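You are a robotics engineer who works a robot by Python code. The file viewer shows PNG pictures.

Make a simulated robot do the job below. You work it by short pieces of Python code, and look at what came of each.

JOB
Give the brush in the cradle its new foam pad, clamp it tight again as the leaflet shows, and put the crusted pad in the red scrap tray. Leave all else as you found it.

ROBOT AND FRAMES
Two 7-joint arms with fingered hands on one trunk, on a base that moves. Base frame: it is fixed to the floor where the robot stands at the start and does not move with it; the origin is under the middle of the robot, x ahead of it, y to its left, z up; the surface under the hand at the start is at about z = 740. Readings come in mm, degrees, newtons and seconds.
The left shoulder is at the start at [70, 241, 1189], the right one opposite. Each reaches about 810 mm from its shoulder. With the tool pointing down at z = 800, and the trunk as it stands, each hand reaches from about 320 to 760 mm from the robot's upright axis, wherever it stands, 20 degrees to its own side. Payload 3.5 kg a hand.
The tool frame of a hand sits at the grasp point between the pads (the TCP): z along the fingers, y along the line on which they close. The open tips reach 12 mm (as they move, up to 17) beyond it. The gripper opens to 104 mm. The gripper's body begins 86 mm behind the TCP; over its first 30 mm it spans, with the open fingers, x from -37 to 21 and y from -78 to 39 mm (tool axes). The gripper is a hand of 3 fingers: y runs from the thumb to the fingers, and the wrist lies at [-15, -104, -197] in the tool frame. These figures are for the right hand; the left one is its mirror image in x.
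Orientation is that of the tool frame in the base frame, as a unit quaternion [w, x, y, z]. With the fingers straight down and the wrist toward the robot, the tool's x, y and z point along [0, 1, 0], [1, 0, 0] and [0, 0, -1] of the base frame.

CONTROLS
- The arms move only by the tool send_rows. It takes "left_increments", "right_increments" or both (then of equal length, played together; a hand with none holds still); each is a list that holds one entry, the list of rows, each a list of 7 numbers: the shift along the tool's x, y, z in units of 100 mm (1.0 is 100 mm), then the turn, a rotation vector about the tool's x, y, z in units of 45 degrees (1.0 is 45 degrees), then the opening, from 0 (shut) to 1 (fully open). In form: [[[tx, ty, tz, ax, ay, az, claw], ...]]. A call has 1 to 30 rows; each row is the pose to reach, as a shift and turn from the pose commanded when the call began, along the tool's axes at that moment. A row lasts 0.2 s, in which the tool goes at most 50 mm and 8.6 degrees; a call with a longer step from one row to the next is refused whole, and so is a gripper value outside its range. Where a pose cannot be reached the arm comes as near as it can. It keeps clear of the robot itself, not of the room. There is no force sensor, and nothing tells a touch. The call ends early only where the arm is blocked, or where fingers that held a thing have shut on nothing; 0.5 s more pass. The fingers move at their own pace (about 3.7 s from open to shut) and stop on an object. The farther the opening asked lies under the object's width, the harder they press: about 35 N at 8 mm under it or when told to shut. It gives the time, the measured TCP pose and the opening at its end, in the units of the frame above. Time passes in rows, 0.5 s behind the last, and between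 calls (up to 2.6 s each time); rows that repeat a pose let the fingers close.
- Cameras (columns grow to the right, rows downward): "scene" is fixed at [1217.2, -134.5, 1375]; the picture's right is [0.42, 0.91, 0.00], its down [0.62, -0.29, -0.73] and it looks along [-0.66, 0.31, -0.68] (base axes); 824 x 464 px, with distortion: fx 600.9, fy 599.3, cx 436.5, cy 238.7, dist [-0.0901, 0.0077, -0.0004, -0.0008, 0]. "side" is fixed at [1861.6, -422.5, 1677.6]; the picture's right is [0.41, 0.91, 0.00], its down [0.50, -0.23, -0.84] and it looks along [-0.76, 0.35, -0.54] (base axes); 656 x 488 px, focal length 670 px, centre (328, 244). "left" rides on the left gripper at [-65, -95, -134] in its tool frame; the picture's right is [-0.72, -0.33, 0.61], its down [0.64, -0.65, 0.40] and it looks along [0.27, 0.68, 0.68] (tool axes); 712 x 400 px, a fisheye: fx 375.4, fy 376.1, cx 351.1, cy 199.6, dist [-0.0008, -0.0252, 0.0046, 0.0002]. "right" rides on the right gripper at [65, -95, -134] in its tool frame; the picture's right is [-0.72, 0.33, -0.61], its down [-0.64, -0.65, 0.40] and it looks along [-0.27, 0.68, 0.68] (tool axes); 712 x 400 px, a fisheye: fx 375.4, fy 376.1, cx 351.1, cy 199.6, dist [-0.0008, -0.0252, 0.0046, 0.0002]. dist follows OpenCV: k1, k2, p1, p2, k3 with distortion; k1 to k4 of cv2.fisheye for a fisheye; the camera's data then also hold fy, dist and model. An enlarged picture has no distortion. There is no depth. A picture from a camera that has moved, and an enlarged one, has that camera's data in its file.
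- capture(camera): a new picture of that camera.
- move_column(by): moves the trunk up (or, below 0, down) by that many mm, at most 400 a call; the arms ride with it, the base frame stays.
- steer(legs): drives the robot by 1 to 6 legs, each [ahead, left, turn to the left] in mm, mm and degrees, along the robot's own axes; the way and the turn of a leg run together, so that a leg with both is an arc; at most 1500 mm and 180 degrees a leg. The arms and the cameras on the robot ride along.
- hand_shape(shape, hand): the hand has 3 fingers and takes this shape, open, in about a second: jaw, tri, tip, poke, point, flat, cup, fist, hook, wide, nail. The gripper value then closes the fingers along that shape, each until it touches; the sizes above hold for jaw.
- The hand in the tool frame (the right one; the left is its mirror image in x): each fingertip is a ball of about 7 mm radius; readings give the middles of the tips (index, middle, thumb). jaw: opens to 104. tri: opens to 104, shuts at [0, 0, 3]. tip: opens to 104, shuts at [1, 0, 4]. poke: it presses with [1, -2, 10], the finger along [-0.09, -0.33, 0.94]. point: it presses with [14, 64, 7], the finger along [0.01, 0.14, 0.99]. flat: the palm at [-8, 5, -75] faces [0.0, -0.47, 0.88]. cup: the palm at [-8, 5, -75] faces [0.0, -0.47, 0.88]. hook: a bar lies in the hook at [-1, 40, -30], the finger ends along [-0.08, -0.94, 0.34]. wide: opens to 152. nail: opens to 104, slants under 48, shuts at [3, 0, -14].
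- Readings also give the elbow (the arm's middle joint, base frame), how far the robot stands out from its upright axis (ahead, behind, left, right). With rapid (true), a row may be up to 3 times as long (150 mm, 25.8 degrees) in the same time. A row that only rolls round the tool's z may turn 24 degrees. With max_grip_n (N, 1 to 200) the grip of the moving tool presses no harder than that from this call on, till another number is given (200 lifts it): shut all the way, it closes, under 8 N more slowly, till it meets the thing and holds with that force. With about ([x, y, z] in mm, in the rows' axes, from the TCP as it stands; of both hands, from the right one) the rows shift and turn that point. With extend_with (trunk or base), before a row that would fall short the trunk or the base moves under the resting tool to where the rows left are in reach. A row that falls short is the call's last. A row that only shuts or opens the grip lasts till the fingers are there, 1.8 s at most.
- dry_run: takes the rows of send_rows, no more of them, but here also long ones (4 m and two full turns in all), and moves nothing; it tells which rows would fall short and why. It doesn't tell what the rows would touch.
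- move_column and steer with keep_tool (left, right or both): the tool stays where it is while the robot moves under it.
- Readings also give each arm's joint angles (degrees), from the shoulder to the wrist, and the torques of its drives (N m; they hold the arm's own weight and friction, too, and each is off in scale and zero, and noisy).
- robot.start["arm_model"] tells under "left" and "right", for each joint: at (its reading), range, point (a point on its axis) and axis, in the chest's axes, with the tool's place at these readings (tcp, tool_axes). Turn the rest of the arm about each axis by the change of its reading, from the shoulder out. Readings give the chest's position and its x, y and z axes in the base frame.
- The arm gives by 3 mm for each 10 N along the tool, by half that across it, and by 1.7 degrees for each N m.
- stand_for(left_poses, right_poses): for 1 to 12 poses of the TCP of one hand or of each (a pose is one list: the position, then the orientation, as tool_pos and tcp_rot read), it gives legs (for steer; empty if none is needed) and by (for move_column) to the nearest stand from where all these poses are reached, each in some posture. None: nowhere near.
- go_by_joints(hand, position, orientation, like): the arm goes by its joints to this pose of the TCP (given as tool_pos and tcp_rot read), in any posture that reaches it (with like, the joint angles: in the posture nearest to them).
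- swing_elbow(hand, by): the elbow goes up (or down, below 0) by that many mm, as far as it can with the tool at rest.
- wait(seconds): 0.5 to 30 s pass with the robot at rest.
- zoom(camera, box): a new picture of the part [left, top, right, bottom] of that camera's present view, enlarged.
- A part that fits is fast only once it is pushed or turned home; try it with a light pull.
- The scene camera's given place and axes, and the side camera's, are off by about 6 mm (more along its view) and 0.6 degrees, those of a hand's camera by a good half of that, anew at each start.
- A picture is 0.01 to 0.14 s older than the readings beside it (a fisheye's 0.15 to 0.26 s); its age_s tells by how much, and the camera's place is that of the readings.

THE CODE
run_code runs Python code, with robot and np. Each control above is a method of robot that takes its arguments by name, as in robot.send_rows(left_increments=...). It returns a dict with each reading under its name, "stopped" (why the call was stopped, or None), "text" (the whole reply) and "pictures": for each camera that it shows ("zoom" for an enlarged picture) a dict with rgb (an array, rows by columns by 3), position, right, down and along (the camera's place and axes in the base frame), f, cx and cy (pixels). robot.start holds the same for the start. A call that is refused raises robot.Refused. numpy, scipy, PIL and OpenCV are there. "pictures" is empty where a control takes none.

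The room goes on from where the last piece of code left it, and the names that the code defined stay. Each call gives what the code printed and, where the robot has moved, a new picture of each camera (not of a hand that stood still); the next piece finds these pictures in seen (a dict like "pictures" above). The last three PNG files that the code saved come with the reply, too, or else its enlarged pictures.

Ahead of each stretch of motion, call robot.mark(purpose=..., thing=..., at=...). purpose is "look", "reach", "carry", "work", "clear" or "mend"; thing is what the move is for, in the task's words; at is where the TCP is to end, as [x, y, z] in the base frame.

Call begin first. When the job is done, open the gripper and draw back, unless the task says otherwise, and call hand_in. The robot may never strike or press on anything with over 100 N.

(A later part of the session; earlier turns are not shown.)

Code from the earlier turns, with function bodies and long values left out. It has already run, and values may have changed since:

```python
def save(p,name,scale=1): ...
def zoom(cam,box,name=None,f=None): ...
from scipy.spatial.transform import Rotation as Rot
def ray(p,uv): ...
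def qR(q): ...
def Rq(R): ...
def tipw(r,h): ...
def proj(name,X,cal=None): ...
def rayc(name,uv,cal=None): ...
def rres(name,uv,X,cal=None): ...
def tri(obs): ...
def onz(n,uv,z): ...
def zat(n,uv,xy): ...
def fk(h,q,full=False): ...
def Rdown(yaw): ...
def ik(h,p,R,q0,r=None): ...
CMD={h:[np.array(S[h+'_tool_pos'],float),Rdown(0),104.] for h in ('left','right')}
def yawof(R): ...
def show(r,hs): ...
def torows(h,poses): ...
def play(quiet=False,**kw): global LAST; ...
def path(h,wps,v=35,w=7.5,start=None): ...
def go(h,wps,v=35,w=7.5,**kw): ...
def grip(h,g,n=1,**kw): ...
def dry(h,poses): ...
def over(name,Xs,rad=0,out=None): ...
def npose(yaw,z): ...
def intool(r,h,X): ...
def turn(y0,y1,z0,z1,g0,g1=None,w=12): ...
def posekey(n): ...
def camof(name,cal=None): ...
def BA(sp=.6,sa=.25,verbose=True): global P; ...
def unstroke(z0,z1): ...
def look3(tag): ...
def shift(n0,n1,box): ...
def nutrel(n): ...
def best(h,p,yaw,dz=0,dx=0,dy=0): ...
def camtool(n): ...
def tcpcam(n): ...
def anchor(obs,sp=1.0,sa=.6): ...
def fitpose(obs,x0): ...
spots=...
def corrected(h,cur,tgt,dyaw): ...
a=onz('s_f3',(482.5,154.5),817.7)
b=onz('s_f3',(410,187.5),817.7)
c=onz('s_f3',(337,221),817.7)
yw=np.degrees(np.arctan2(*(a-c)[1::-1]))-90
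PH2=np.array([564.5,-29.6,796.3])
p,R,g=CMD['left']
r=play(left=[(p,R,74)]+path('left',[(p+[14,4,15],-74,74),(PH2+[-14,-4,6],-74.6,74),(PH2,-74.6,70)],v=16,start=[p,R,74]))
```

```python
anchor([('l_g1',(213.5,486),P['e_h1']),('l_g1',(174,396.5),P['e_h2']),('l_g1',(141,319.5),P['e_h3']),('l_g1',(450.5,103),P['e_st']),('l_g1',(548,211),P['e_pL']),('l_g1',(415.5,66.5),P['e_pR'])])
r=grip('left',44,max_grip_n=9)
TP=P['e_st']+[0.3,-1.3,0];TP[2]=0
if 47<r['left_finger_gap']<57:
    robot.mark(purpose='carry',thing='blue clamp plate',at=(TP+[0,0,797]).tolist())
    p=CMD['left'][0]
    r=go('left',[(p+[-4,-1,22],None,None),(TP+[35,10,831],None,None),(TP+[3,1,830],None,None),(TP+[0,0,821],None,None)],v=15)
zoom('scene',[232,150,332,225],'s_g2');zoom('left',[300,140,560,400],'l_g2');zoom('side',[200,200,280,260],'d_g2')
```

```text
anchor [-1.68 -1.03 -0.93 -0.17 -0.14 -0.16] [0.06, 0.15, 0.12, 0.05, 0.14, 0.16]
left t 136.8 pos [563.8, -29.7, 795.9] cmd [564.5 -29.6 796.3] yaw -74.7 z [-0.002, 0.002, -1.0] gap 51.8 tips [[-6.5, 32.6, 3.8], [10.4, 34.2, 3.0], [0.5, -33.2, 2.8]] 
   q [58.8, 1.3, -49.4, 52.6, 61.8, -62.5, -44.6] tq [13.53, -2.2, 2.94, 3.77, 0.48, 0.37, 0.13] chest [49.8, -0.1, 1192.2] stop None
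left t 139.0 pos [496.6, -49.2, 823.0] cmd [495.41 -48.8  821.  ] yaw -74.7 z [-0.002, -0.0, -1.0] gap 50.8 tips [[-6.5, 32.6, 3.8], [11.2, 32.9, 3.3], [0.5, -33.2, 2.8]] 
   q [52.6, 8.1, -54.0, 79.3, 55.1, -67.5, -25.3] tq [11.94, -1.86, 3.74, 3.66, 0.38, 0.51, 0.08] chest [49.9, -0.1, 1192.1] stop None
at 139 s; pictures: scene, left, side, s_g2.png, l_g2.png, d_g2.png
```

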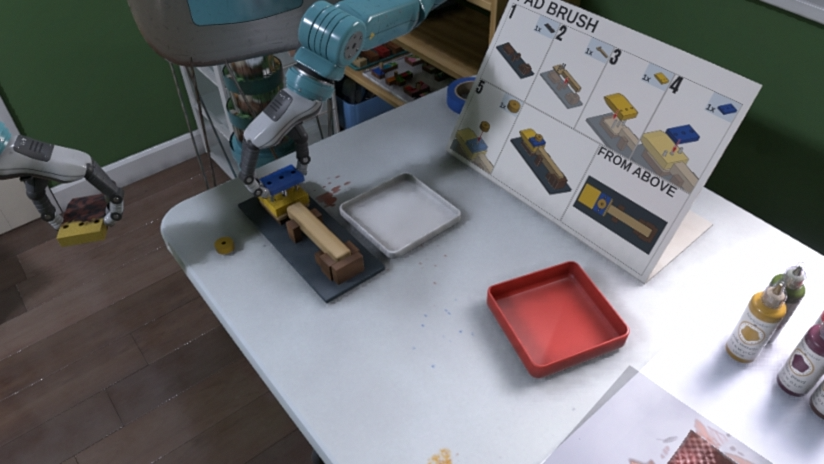

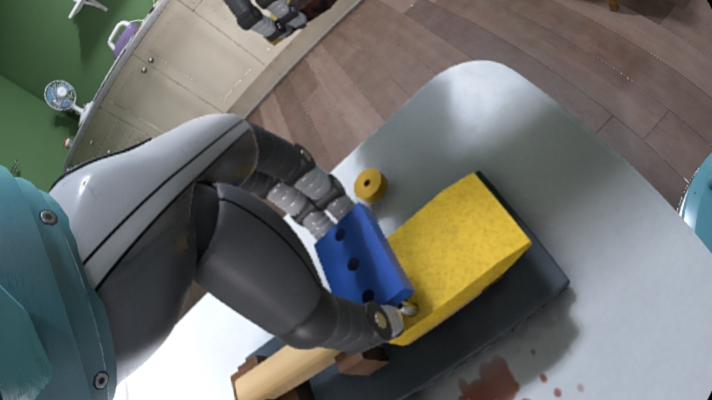

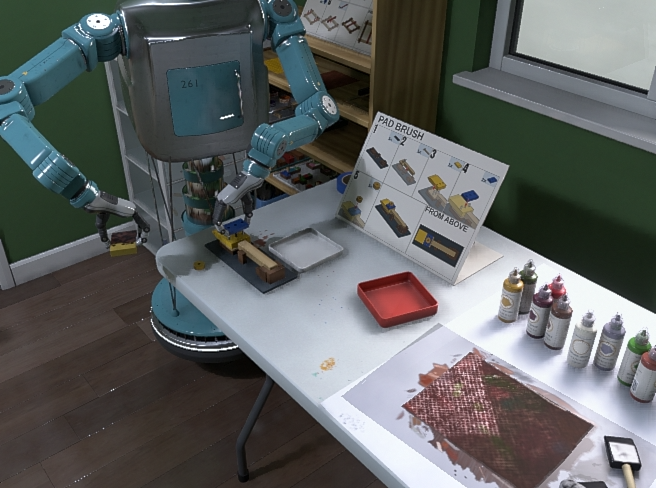

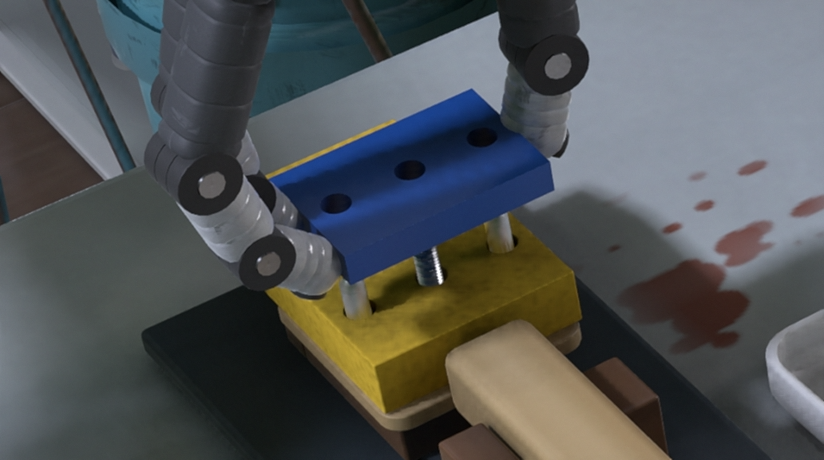

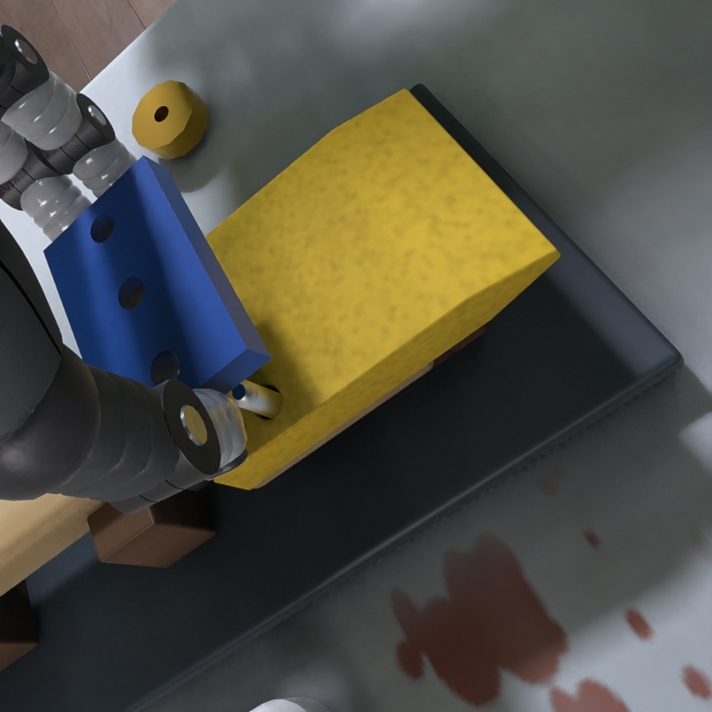

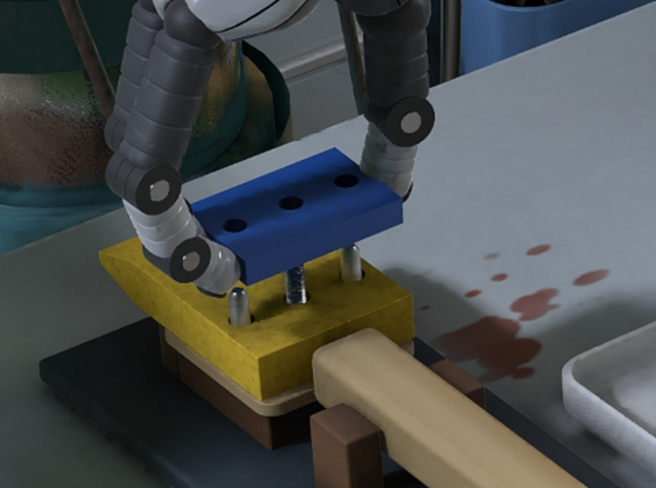

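```python
anchor([('l_g2',(161.5,114),P['nut_t']),('l_g2',(696,682),spots['b']),('l_g2',(638.5,624),spots['c']),('l_g2',(592,539.5),spots['d'])],sp=1.2)
print('pinL',tri([('l_g2',(238.5,392)),('s_f5',(496,210))]),onz('s_f5',(496,210),799.7),'stud',onz('s_f5',(417,211),809.75),onz('s_e0',(414,212.5),809.75),'pinR',onz('s_f5',(351,276),799.7))
obs=[('s_g2',(482,137),(0,20,0)),('s_g2',(410,170),(0,0,0)),('s_g2',(336,203.5),(0,-20,0)),('l_g2',(131.5,293),(0,0,0)),('l_g2',(102.5,228),(0,-20,0)),
('d_g2',(346,181),(0,20,0)),('d_g2',(291,203),(0,0,0)),('d_g2',(235,225.5),(0,-20,0)),
('s_g2',(471,89),(-18,28,0)),('s_g2',(550,160),(18,28,0)),('s_g2',(554,187),(18,28,-8)),('s_g2',(351,284),(18,-28,-8)),('l_g2',(44,251),(18,-28,0)),('l_g2',(143,155),(-18,-28,0)),('l_g2',(248,347),(-18,28,0)),('l_g2',(271,358),(-18,28,-8))]
x=fitpose(obs,[495,-47,823,15,0,0])
```

```text
anchor [-0.04 -1.14  1.32 -0.68  0.01 -0.05] [0.06, 0.17, 0.17, 0.3]
pinL (array([490.02, -27.73, 799.65]), array([0.37, 0.37])) [489.88 -28.07 799.7 ] stud [495.24 -47.64 809.75] [495.51 -48.45 809.75] pinR [500.49 -66.96 799.7 ]
pose [497.98 -47.43 824.13  16.14   1.59   0.11] [0.27 0.24 0.32 0.4  0.27 0.22 0.17 0.16 0.33 0.4  0.34 0.36 0.31 0.43 0.41 0.75]
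at 139 s; pictures: none, as the robot has not moved
```

```python
p,R=corrected('left',[497.3,-47.7],[495.2,-47.55],-0.7)
r=go('left',[(p+[0,0,-3],R,None),(p+[0,0,-11],R,None)],v=2.5,w=1.5)
zoom('scene',[232,150,332,225],'s_g3');zoom('left',[300,140,560,400],'l_g3');zoom('side',[200,200,280,260],'d_g3')
```

```text
left t 140.6 pos [492.5, -48.7, 809.0] cmd [493.3  -48.63 810.  ] yaw -75.2 z [-0.002, 0.004, -1.0] gap 50.8 tips [[-6.5, 32.6, 3.8], [11.2, 32.9, 3.3], [0.2, -34.2, 3.1]] 
   q [51.6, 8.0, -54.4, 78.2, 55.0, -66.2, -26.8] tq [11.49, -2.77, 3.48, 3.91, 0.33, 0.56, 0.1] chest [49.9, -0.1, 1192.1] stop None
at 141 s; pictures: scene, left, side, s_g3.png, l_g3.png, d_g3.png
```

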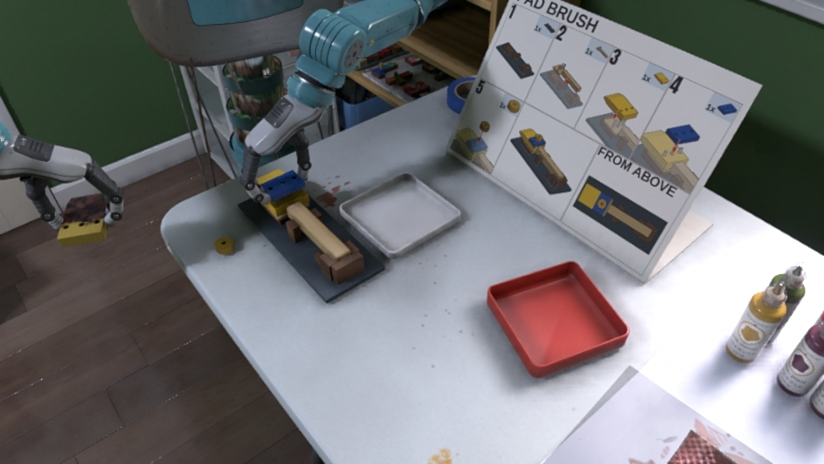

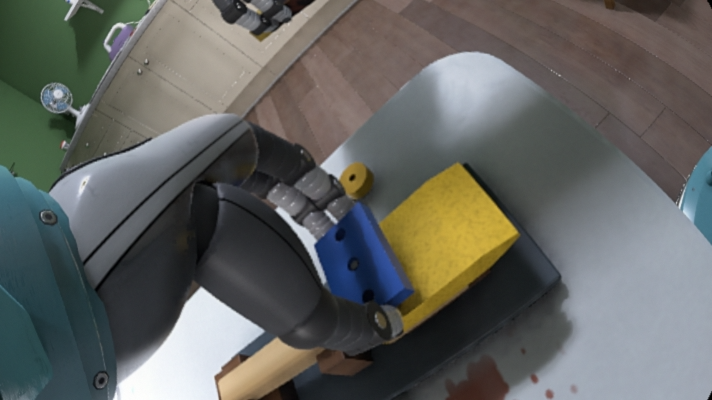

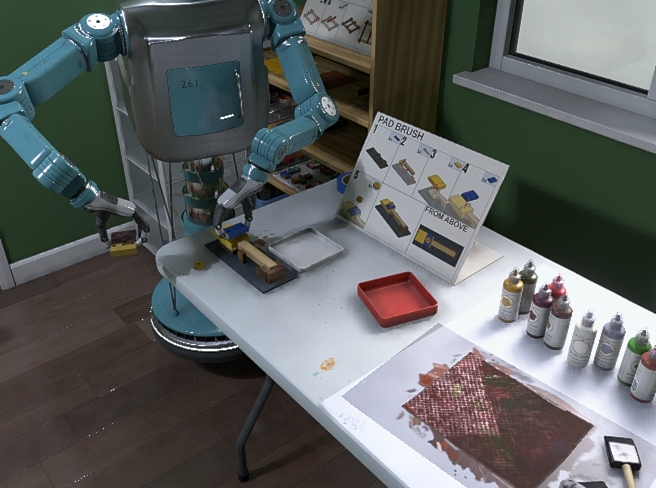

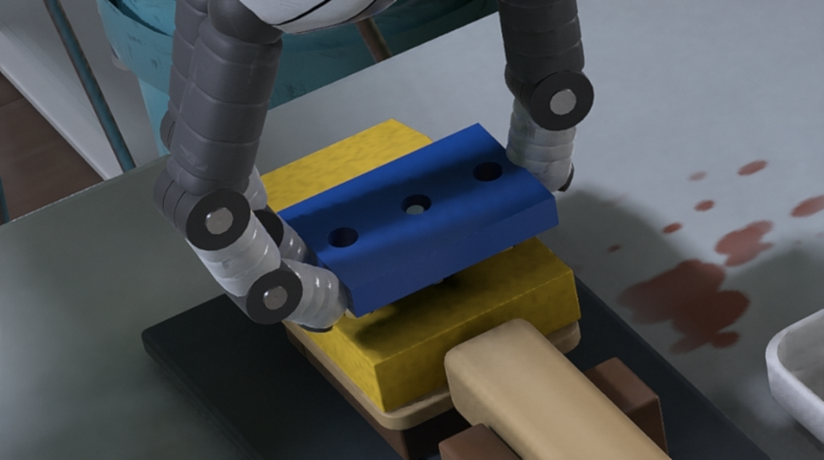

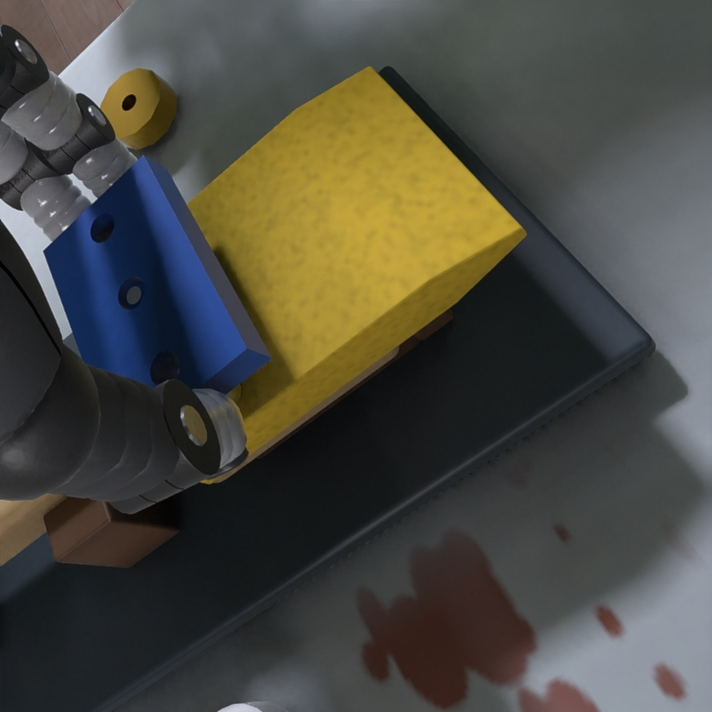

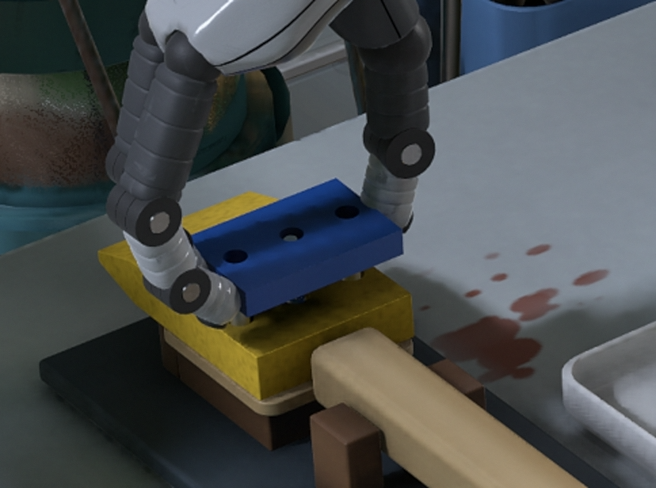

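```python
p=CMD['left'][0].copy();p[2]=795.8
r=go('left',[(p+[0.2,-0.2,0],None,None)],v=3.5)
zoom('scene',[232,150,332,225],'s_g4');zoom('left',[300,140,480,320],'l_g4');zoom('side',[200,215,280,265],'d_g4')
```

```text
left t 142.2 pos [493.5, -48.5, 796.2] cmd [493.5  -48.83 795.8 ] yaw -75.2 z [-0.0, 0.002, -1.0] gap 50.8 tips [[-6.5, 32.6, 3.8], [11.2, 32.9, 3.3], [0.2, -34.2, 3.1]] 
   q [50.8, 7.6, -54.7, 76.2, 54.9, -64.4, -28.4] tq [10.9, -2.2, 3.41, 3.89, 0.24, 0.38, 0.1] chest [49.8, -0.1, 1192.1] stop None
at 142 s; pictures: scene, left, side, s_g4.png, l_g4.png, d_g4.png
```

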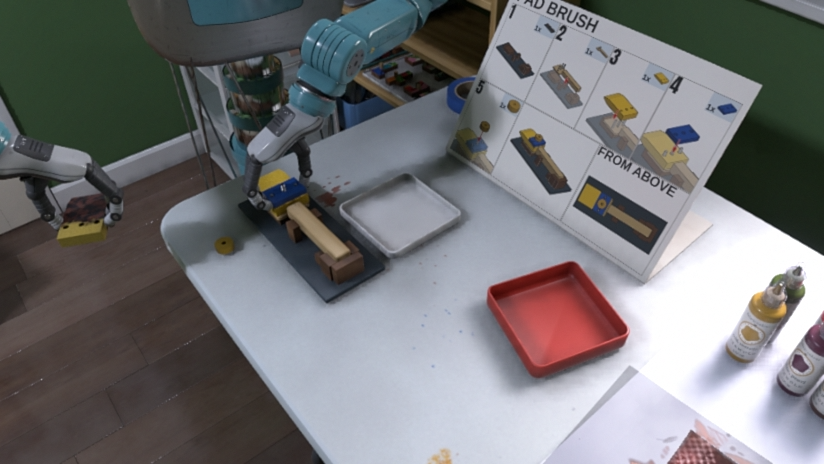

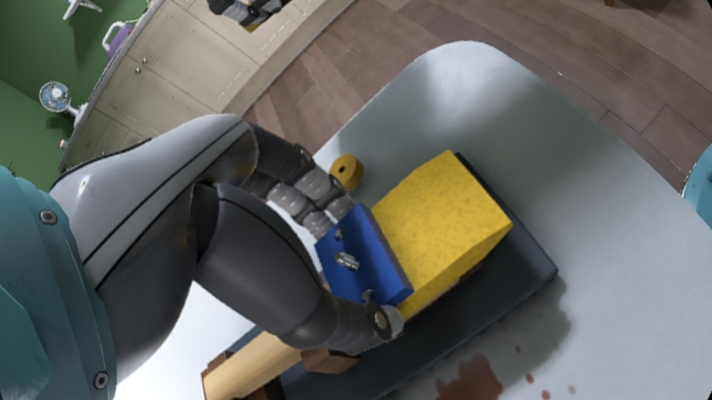

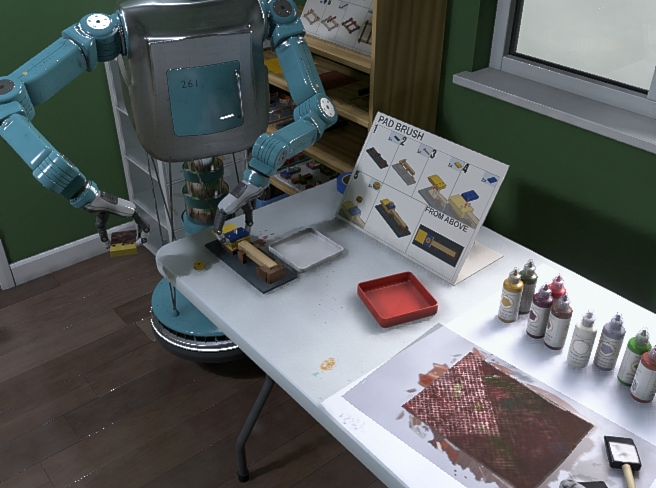

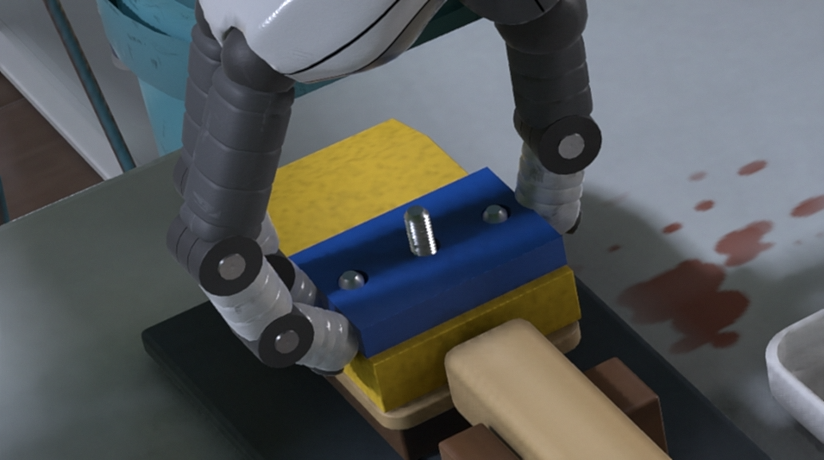

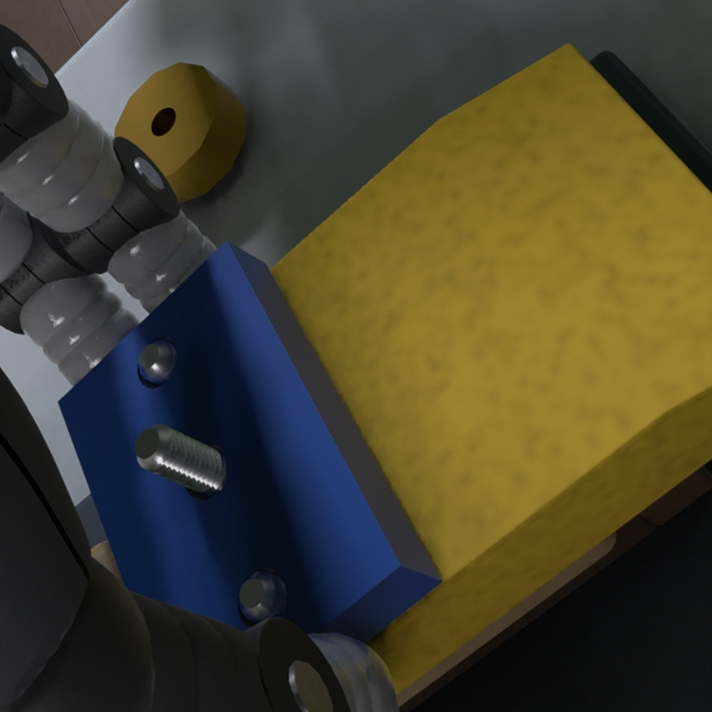

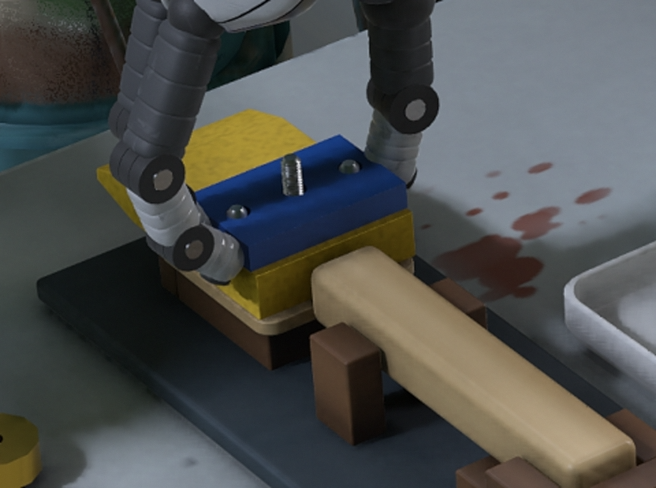

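```python
NT=P['nut_t'].copy()
ang=[np.degrees(np.arctan2(*(onz('l_e0',uv,NT[2])-NT)[1::-1])) for uv in [(279,177),(319,176),(265,159),(406,77),(423,89),(366,79),(281,131)]];print(np.array(ang)%30)
dry('left',[([494,-49,830],-72,60),([521,-151,820],-60,42),([521,-151,753],-60,42),([521,-151,835],-60,20),([495,-49,835],-10,20)]+[([495,-49,820],y,30) for y in (20,35,45,50,30,-10,-50,-90,-110,-120,-130,-135)])
q=np.array(r['left_joint angles'])
for y in (-40,0,20,35,45,50,0,-60,-100,-120,-130,-135):
    q,e,pp=ik('left',[495,-49,816],Rdown(y),q);print(y,q.round(),round(e,1),pp[3].round())
zoom('right',[200,140,440,380],'r_hold');print(r['right_finger_gap'],r['right_tool_pos'])
```

```text
[ 0.92  5.01 26.68 28.77  1.93  1.94 20.42]
every row is in reach
left fingertips at the last pose, as now bent (base frame): [[467.0, -68.0, 816.0], [479.0, -80.0, 816.0], [519.0, -25.0, 817.0]]
-40 [ 41.   4. -49.  91.  20. -73.  13.] 0.0 [250. 238. 946.]
0 [ 36.  -7. -49.  88. -11. -88.  49.] 0.0 [226. 180. 938.]
20 [ 37. -15. -48.  80. -22. -96.  65.] 0.0 [224. 144. 948.]
35 [  38.  -20.  -46.   72.  -28. -101.   77.] 0.0 [227. 116. 962.]
45 [  43.  -22.  -48.   65.  -25. -106.   89.] 0.0 [241. 108. 978.]
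50 [  47.  -22.  -51.   61.  -19. -108.   96.] 0.0 [253. 107. 989.]
0 [ 45.  -1. -61.  88.  -1. -89.  61.] 0.0 [262. 209. 958.]
-60 [ 51.  10. -57.  85.  43. -65.  -4.] 0.0 [285. 268. 979.]
-100 [ 58.   2. -52.  62.  70. -76. -59.] 0.0 [ 312.  229. 1008.]
-120 [ 65.  -6. -52.  43.  75. -85. -85.] 0.0 [ 328.  188. 1041.]
-130 [  70.  -12.  -52.   27.   77.  -88. -100.] 0.0 [ 334.  155. 1070.]
-135 [  75.  -18.  -52.   11.   77.  -89. -111.] 1.8 [ 334.  123. 1098.]
49.5 [503.5, -312.4, 849.9]
at 142 s; pictures: scene, side, r_hold.png
```

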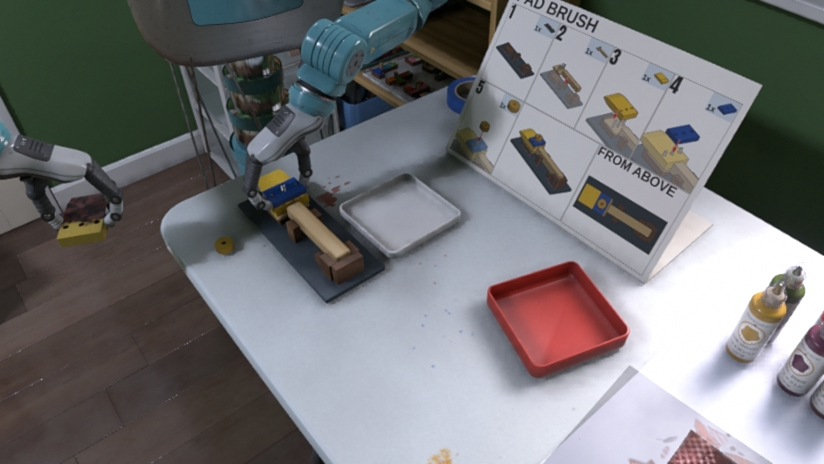

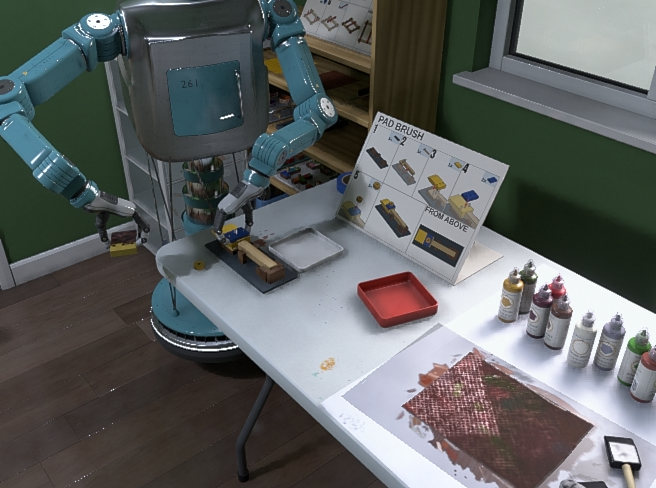

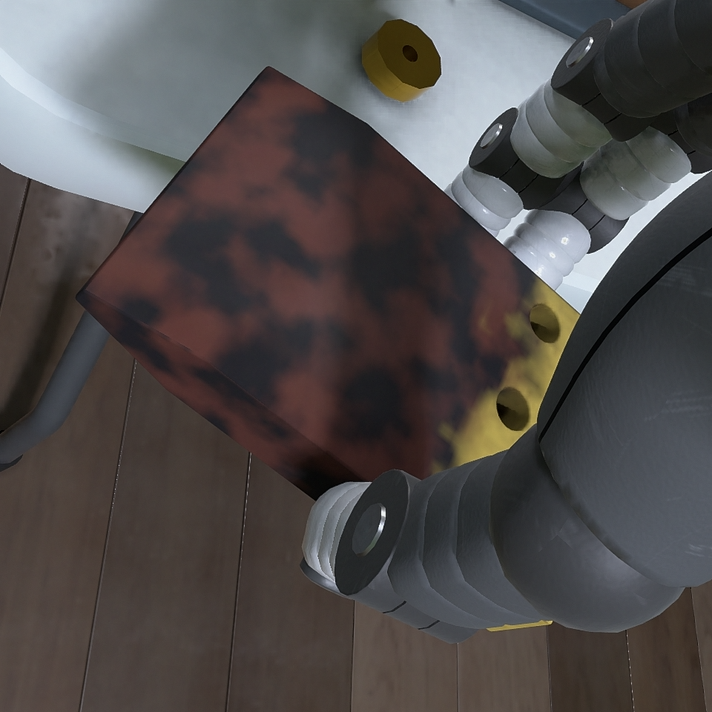

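```python
R=Rdown(-45);TN=NT-R@np.array([1.3,1.3,0])+[-0.8,0,0];TN[2]=0
dry('left',[([494,-49,830],-72,60),(TN+[0,0,820],-47,42),(TN+[0,0,753],-45,42),(TN+[0,0,835],-45,20),([495,-49,840],10,20),([495,-49,830],50,20)])
robot.mark(purpose='clear',thing='blue clamp plate',at=[494,-52,828])
p,Q,g=CMD['left']
r=play(left=[(p,Q,68)],quiet=True)
robot.mark(purpose='reach',thing='clamp nut of the brush',at=(TN+[0,0,753]).tolist())
r=go('left',[(p+[0,-1,27],-74,68),([505,-95,838],-60,52),(TN+[-1,4,812],-46,44),(TN+[0,0,778],-45,44)],v=20)
zoom('scene',[175,190,275,280],'s_h1');zoom('left',[300,190,460,350],'l_h1');zoom('right',[290,80,410,200],'r_h1');print(tipw(r,'left'))
```

```text
every row is in reach
left fingertips at the last pose, as now bent (base frame): [[521.0, -28.0, 826.0], [508.0, -17.0, 826.0], [473.0, -75.0, 827.0]]
left t 146.1 pos [518.5, -153.0, 778.3] cmd [ 519.3  -152.61  778.  ] yaw -45.3 z [0.0, 0.0, -1.0] gap 43.5 tips [[-6.1, 28.9, 4.2], [11.3, 29.3, 3.8], [0.3, -30.4, 2.8]] 
   q [61.4, -8.9, -76.2, 56.3, 36.1, -49.7, 22.8] tq [12.3, -3.93, 3.94, 3.4, -0.08, 0.48, 0.09] chest [50.0, -0.1, 1191.8] stop None
[[ 534.48 -177.84  774.1 ]
 [ 547.13 -165.89  774.5 ]
 [ 497.34 -131.17  775.5 ]]
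at 146 s; pictures: scene, left, side, s_h1.png, l_h1.png, r_h1.png
```

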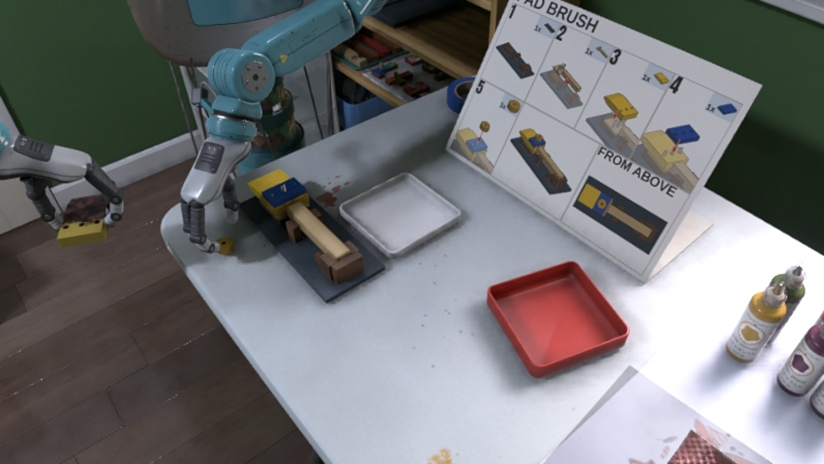

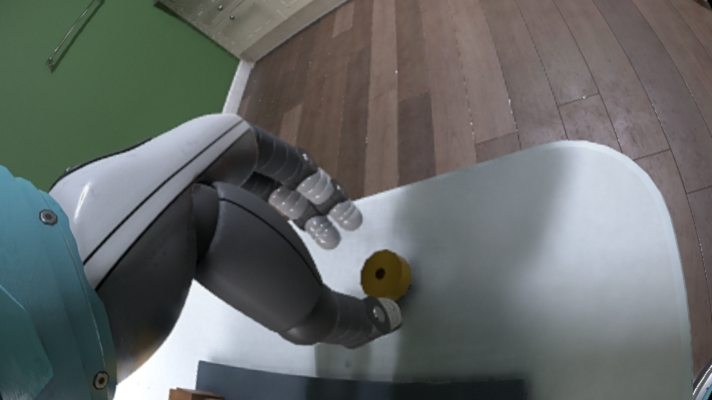

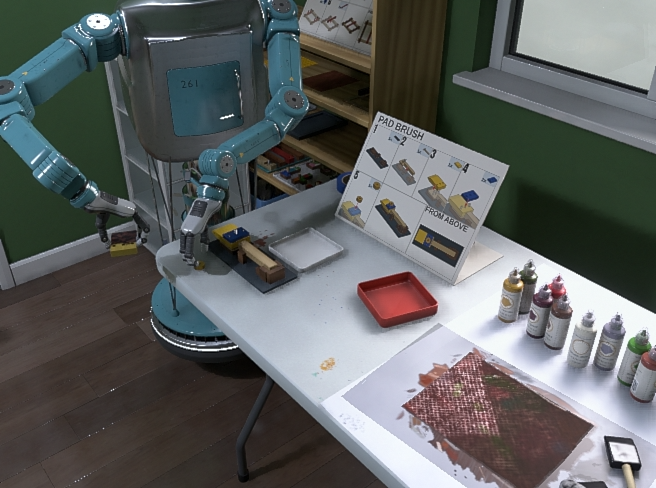

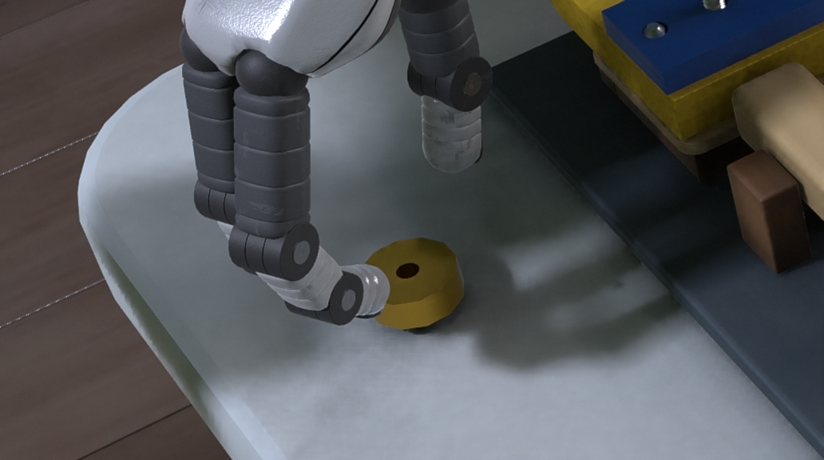

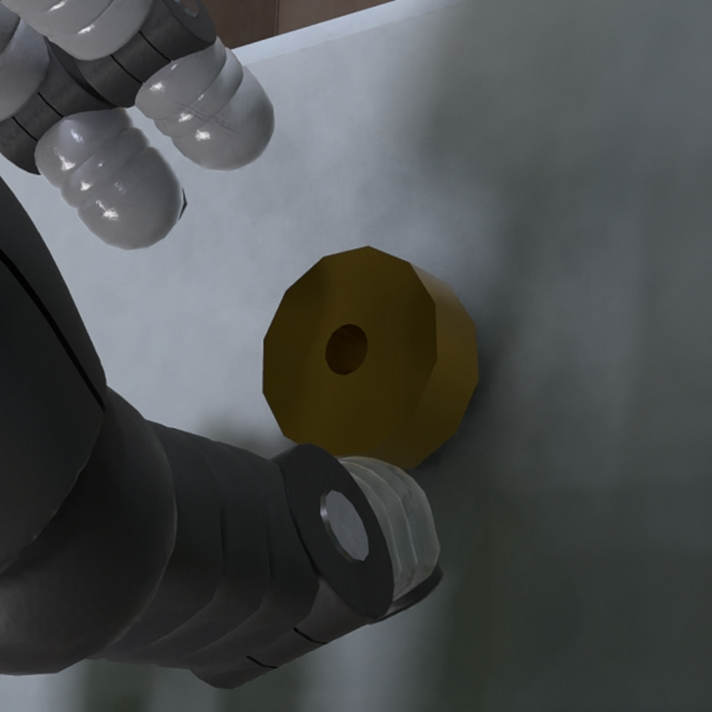

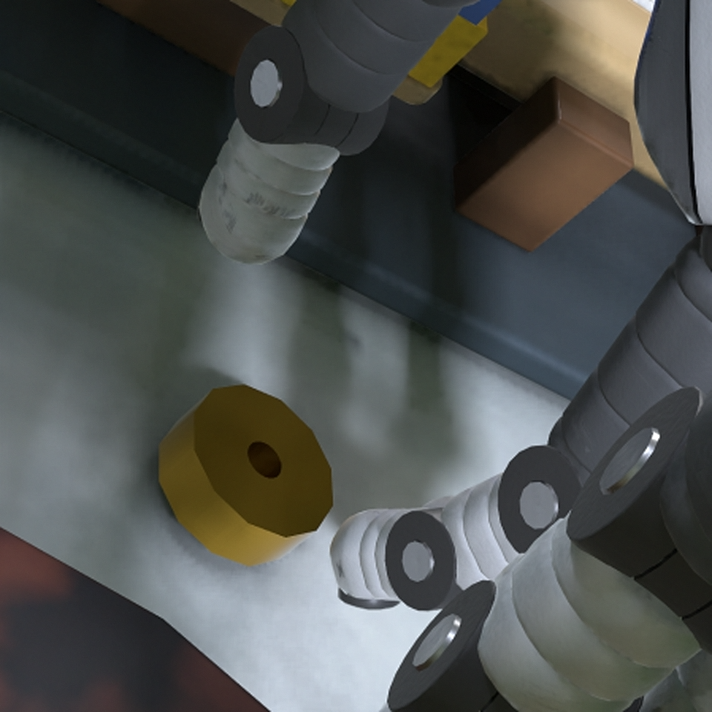

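```python
print(onz('s_h1',(408,271),NT[2]),NT, 'leftcam',onz('l_h1',(346.5,349.5),NT[2]))
anchor([('r_h1',(264,460),NT)])
T,e=tri([('s_h1',(451,145)),('r_h1',(252,213))]);print('thumb',T,e,T-tipw(r,'left')[2])
d=(T-tipw(r,'left')[2])*[1,1,0]
now=R.T@(NT-(np.array(r['left_tool_pos'])+d));print('nut in tool',now)
r=go('left',[(TN+[0,0,753.6],-45,44)],v=7)
zoom('scene',[175,205,275,280],'s_h2');zoom('left',[280,180,440,340],'l_h2');zoom('right',[290,100,410,220],'r_h2')
```

```text
[ 522.67 -152.6   753.61] [ 521.94 -152.61  753.61] leftcam [ 522.03 -151.86  753.61]
anchor [ 0.2  -0.26 -0.19 -0.34 -0.1  -0.22] [0.02]
thumb [ 497.92 -130.77  774.49] [0.08 0.08] [ 0.58  0.4  -1.01]
nut in tool [ 2.02  2.02 24.69]
left t 147.6 pos [518.1, -152.8, 754.9] cmd [ 519.3  -152.61  753.6 ] yaw -45.0 z [-0.002, -0.001, -1.0] gap 43.5 tips [[-6.1, 28.9, 4.2], [11.3, 29.3, 3.8], [0.3, -30.4, 2.8]] 
   q [63.5, -10.1, -84.2, 50.7, 40.4, -43.2, 26.1] tq [11.72, -3.8, 3.64, 2.83, -0.15, 0.47, 0.16] chest [49.9, -0.1, 1192.0] stop None
at 148 s; pictures: scene, left, side, s_h2.png, l_h2.png, r_h2.png
```

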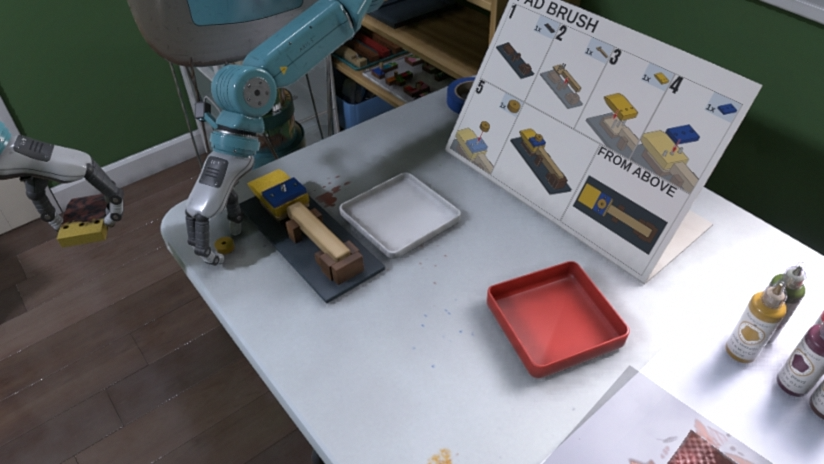

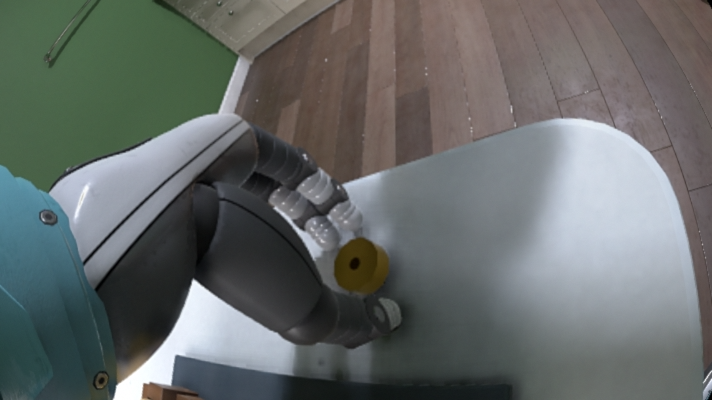

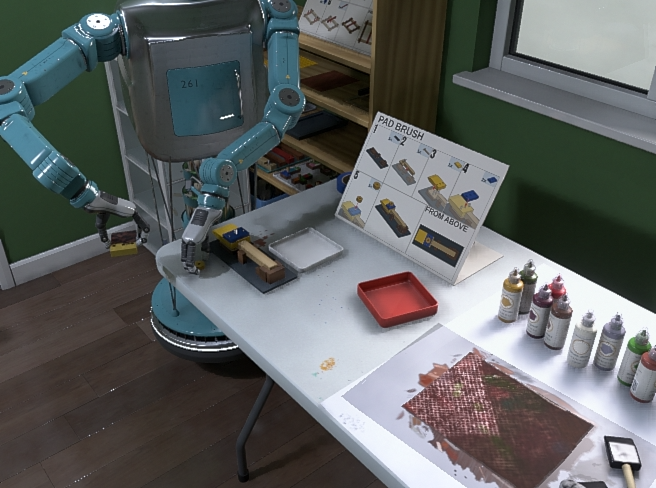

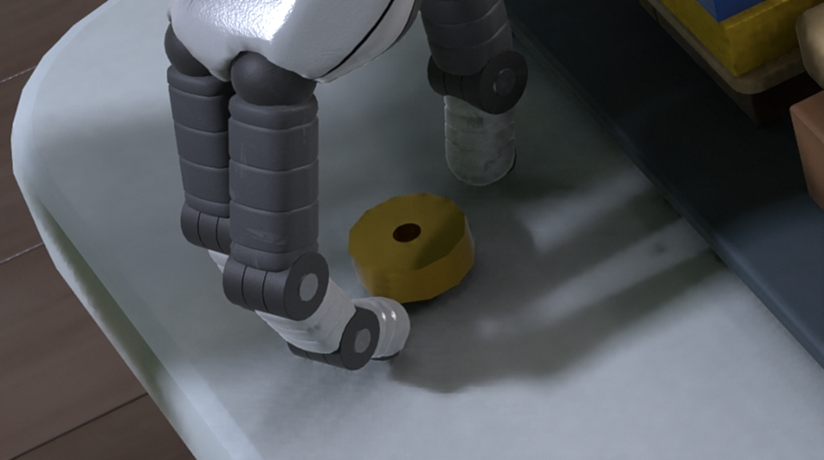

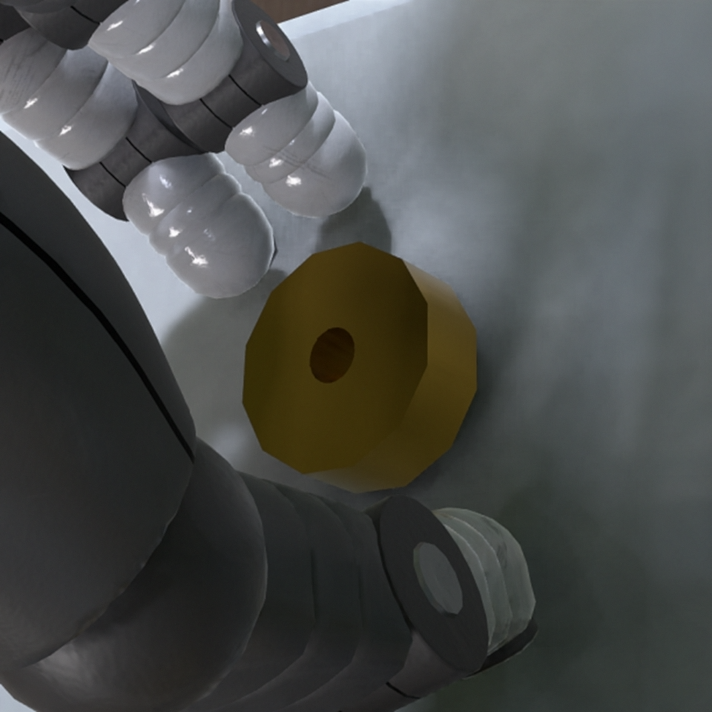

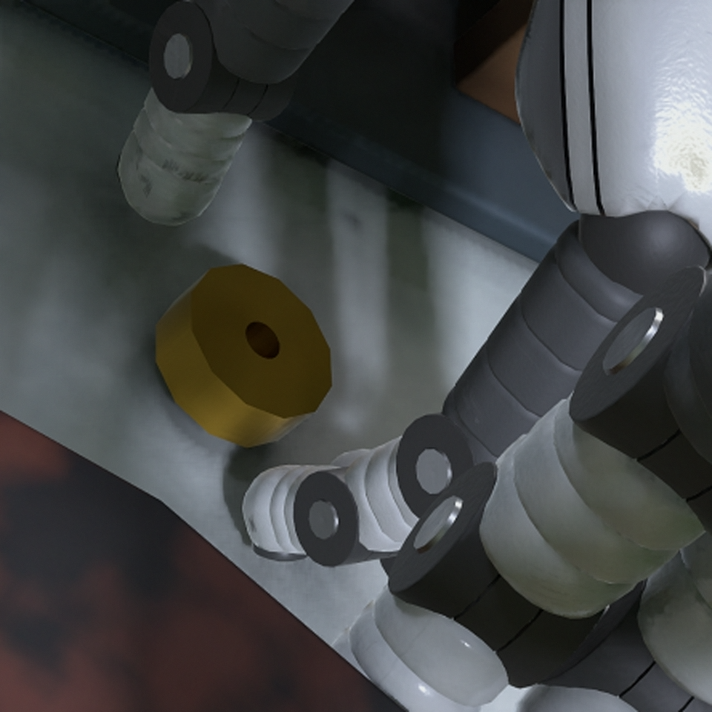

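```python
p,Q,g=CMD['left'];p=p+[1.3,0,-0.6]
r=play(left=[(p,Q,18),(p,Q,18)],max_grip_n=15)
zoom('left',[280,180,440,340],'l_h3')
NUT=np.array([494.2,-47.8]);OFF=np.array([1.3,1.5,0])
if 19<r['left_finger_gap']<28:
    robot.mark(purpose='carry',thing='clamp nut of the brush',at=npose(50,817).tolist())
    r=go('left',[(p+[0,0,30],-44,None),([512,-125,828],-22,None),(npose(25,842)+[2,-12,0],25,None),(npose(48,838),48,None),(npose(50,828),50,None)],v=20)
zoom('scene',[232,140,332,225],'s_h4');zoom('left',[280,180,440,340],'l_h4');zoom('right',[330,0,430,100],'r_h4')
```

```text
left t 148.5 pos [519.5, -152.1, 752.9] cmd [ 520.6  -152.61  753.  ] yaw -44.7 z [-0.003, 0.001, -1.0] gap 23.3 tips [[-5.6, 18.6, 4.5], [10.7, 17.4, 3.3], [-0.1, -17.2, 2.1]] 
   q [63.4, -10.3, -84.2, 50.1, 40.6, -42.9, 25.6] tq [12.16, -4.28, 3.66, 2.63, -0.04, 0.54, 0.12] chest [50.0, -0.1, 1192.0] stop None
left t 152.5 pos [493.9, -48.3, 828.4] cmd [494.23 -49.78 828.  ] yaw 50.0 z [0.002, -0.001, -1.0] gap 20.5 tips [[-7.2, 17.2, 4.1], [10.4, 16.2, 2.9], [-1.1, -18.1, 2.8]] 
   q [72.8, -13.1, -90.3, 62.9, 35.8, -106.2, 124.8] tq [11.67, -3.68, 4.09, 1.13, -0.55, -0.22, 0.06] chest [49.9, -0.1, 1192.1] stop None
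at 152 s; pictures: scene, left, side, s_h4.png, l_h4.png, r_h4.png
```

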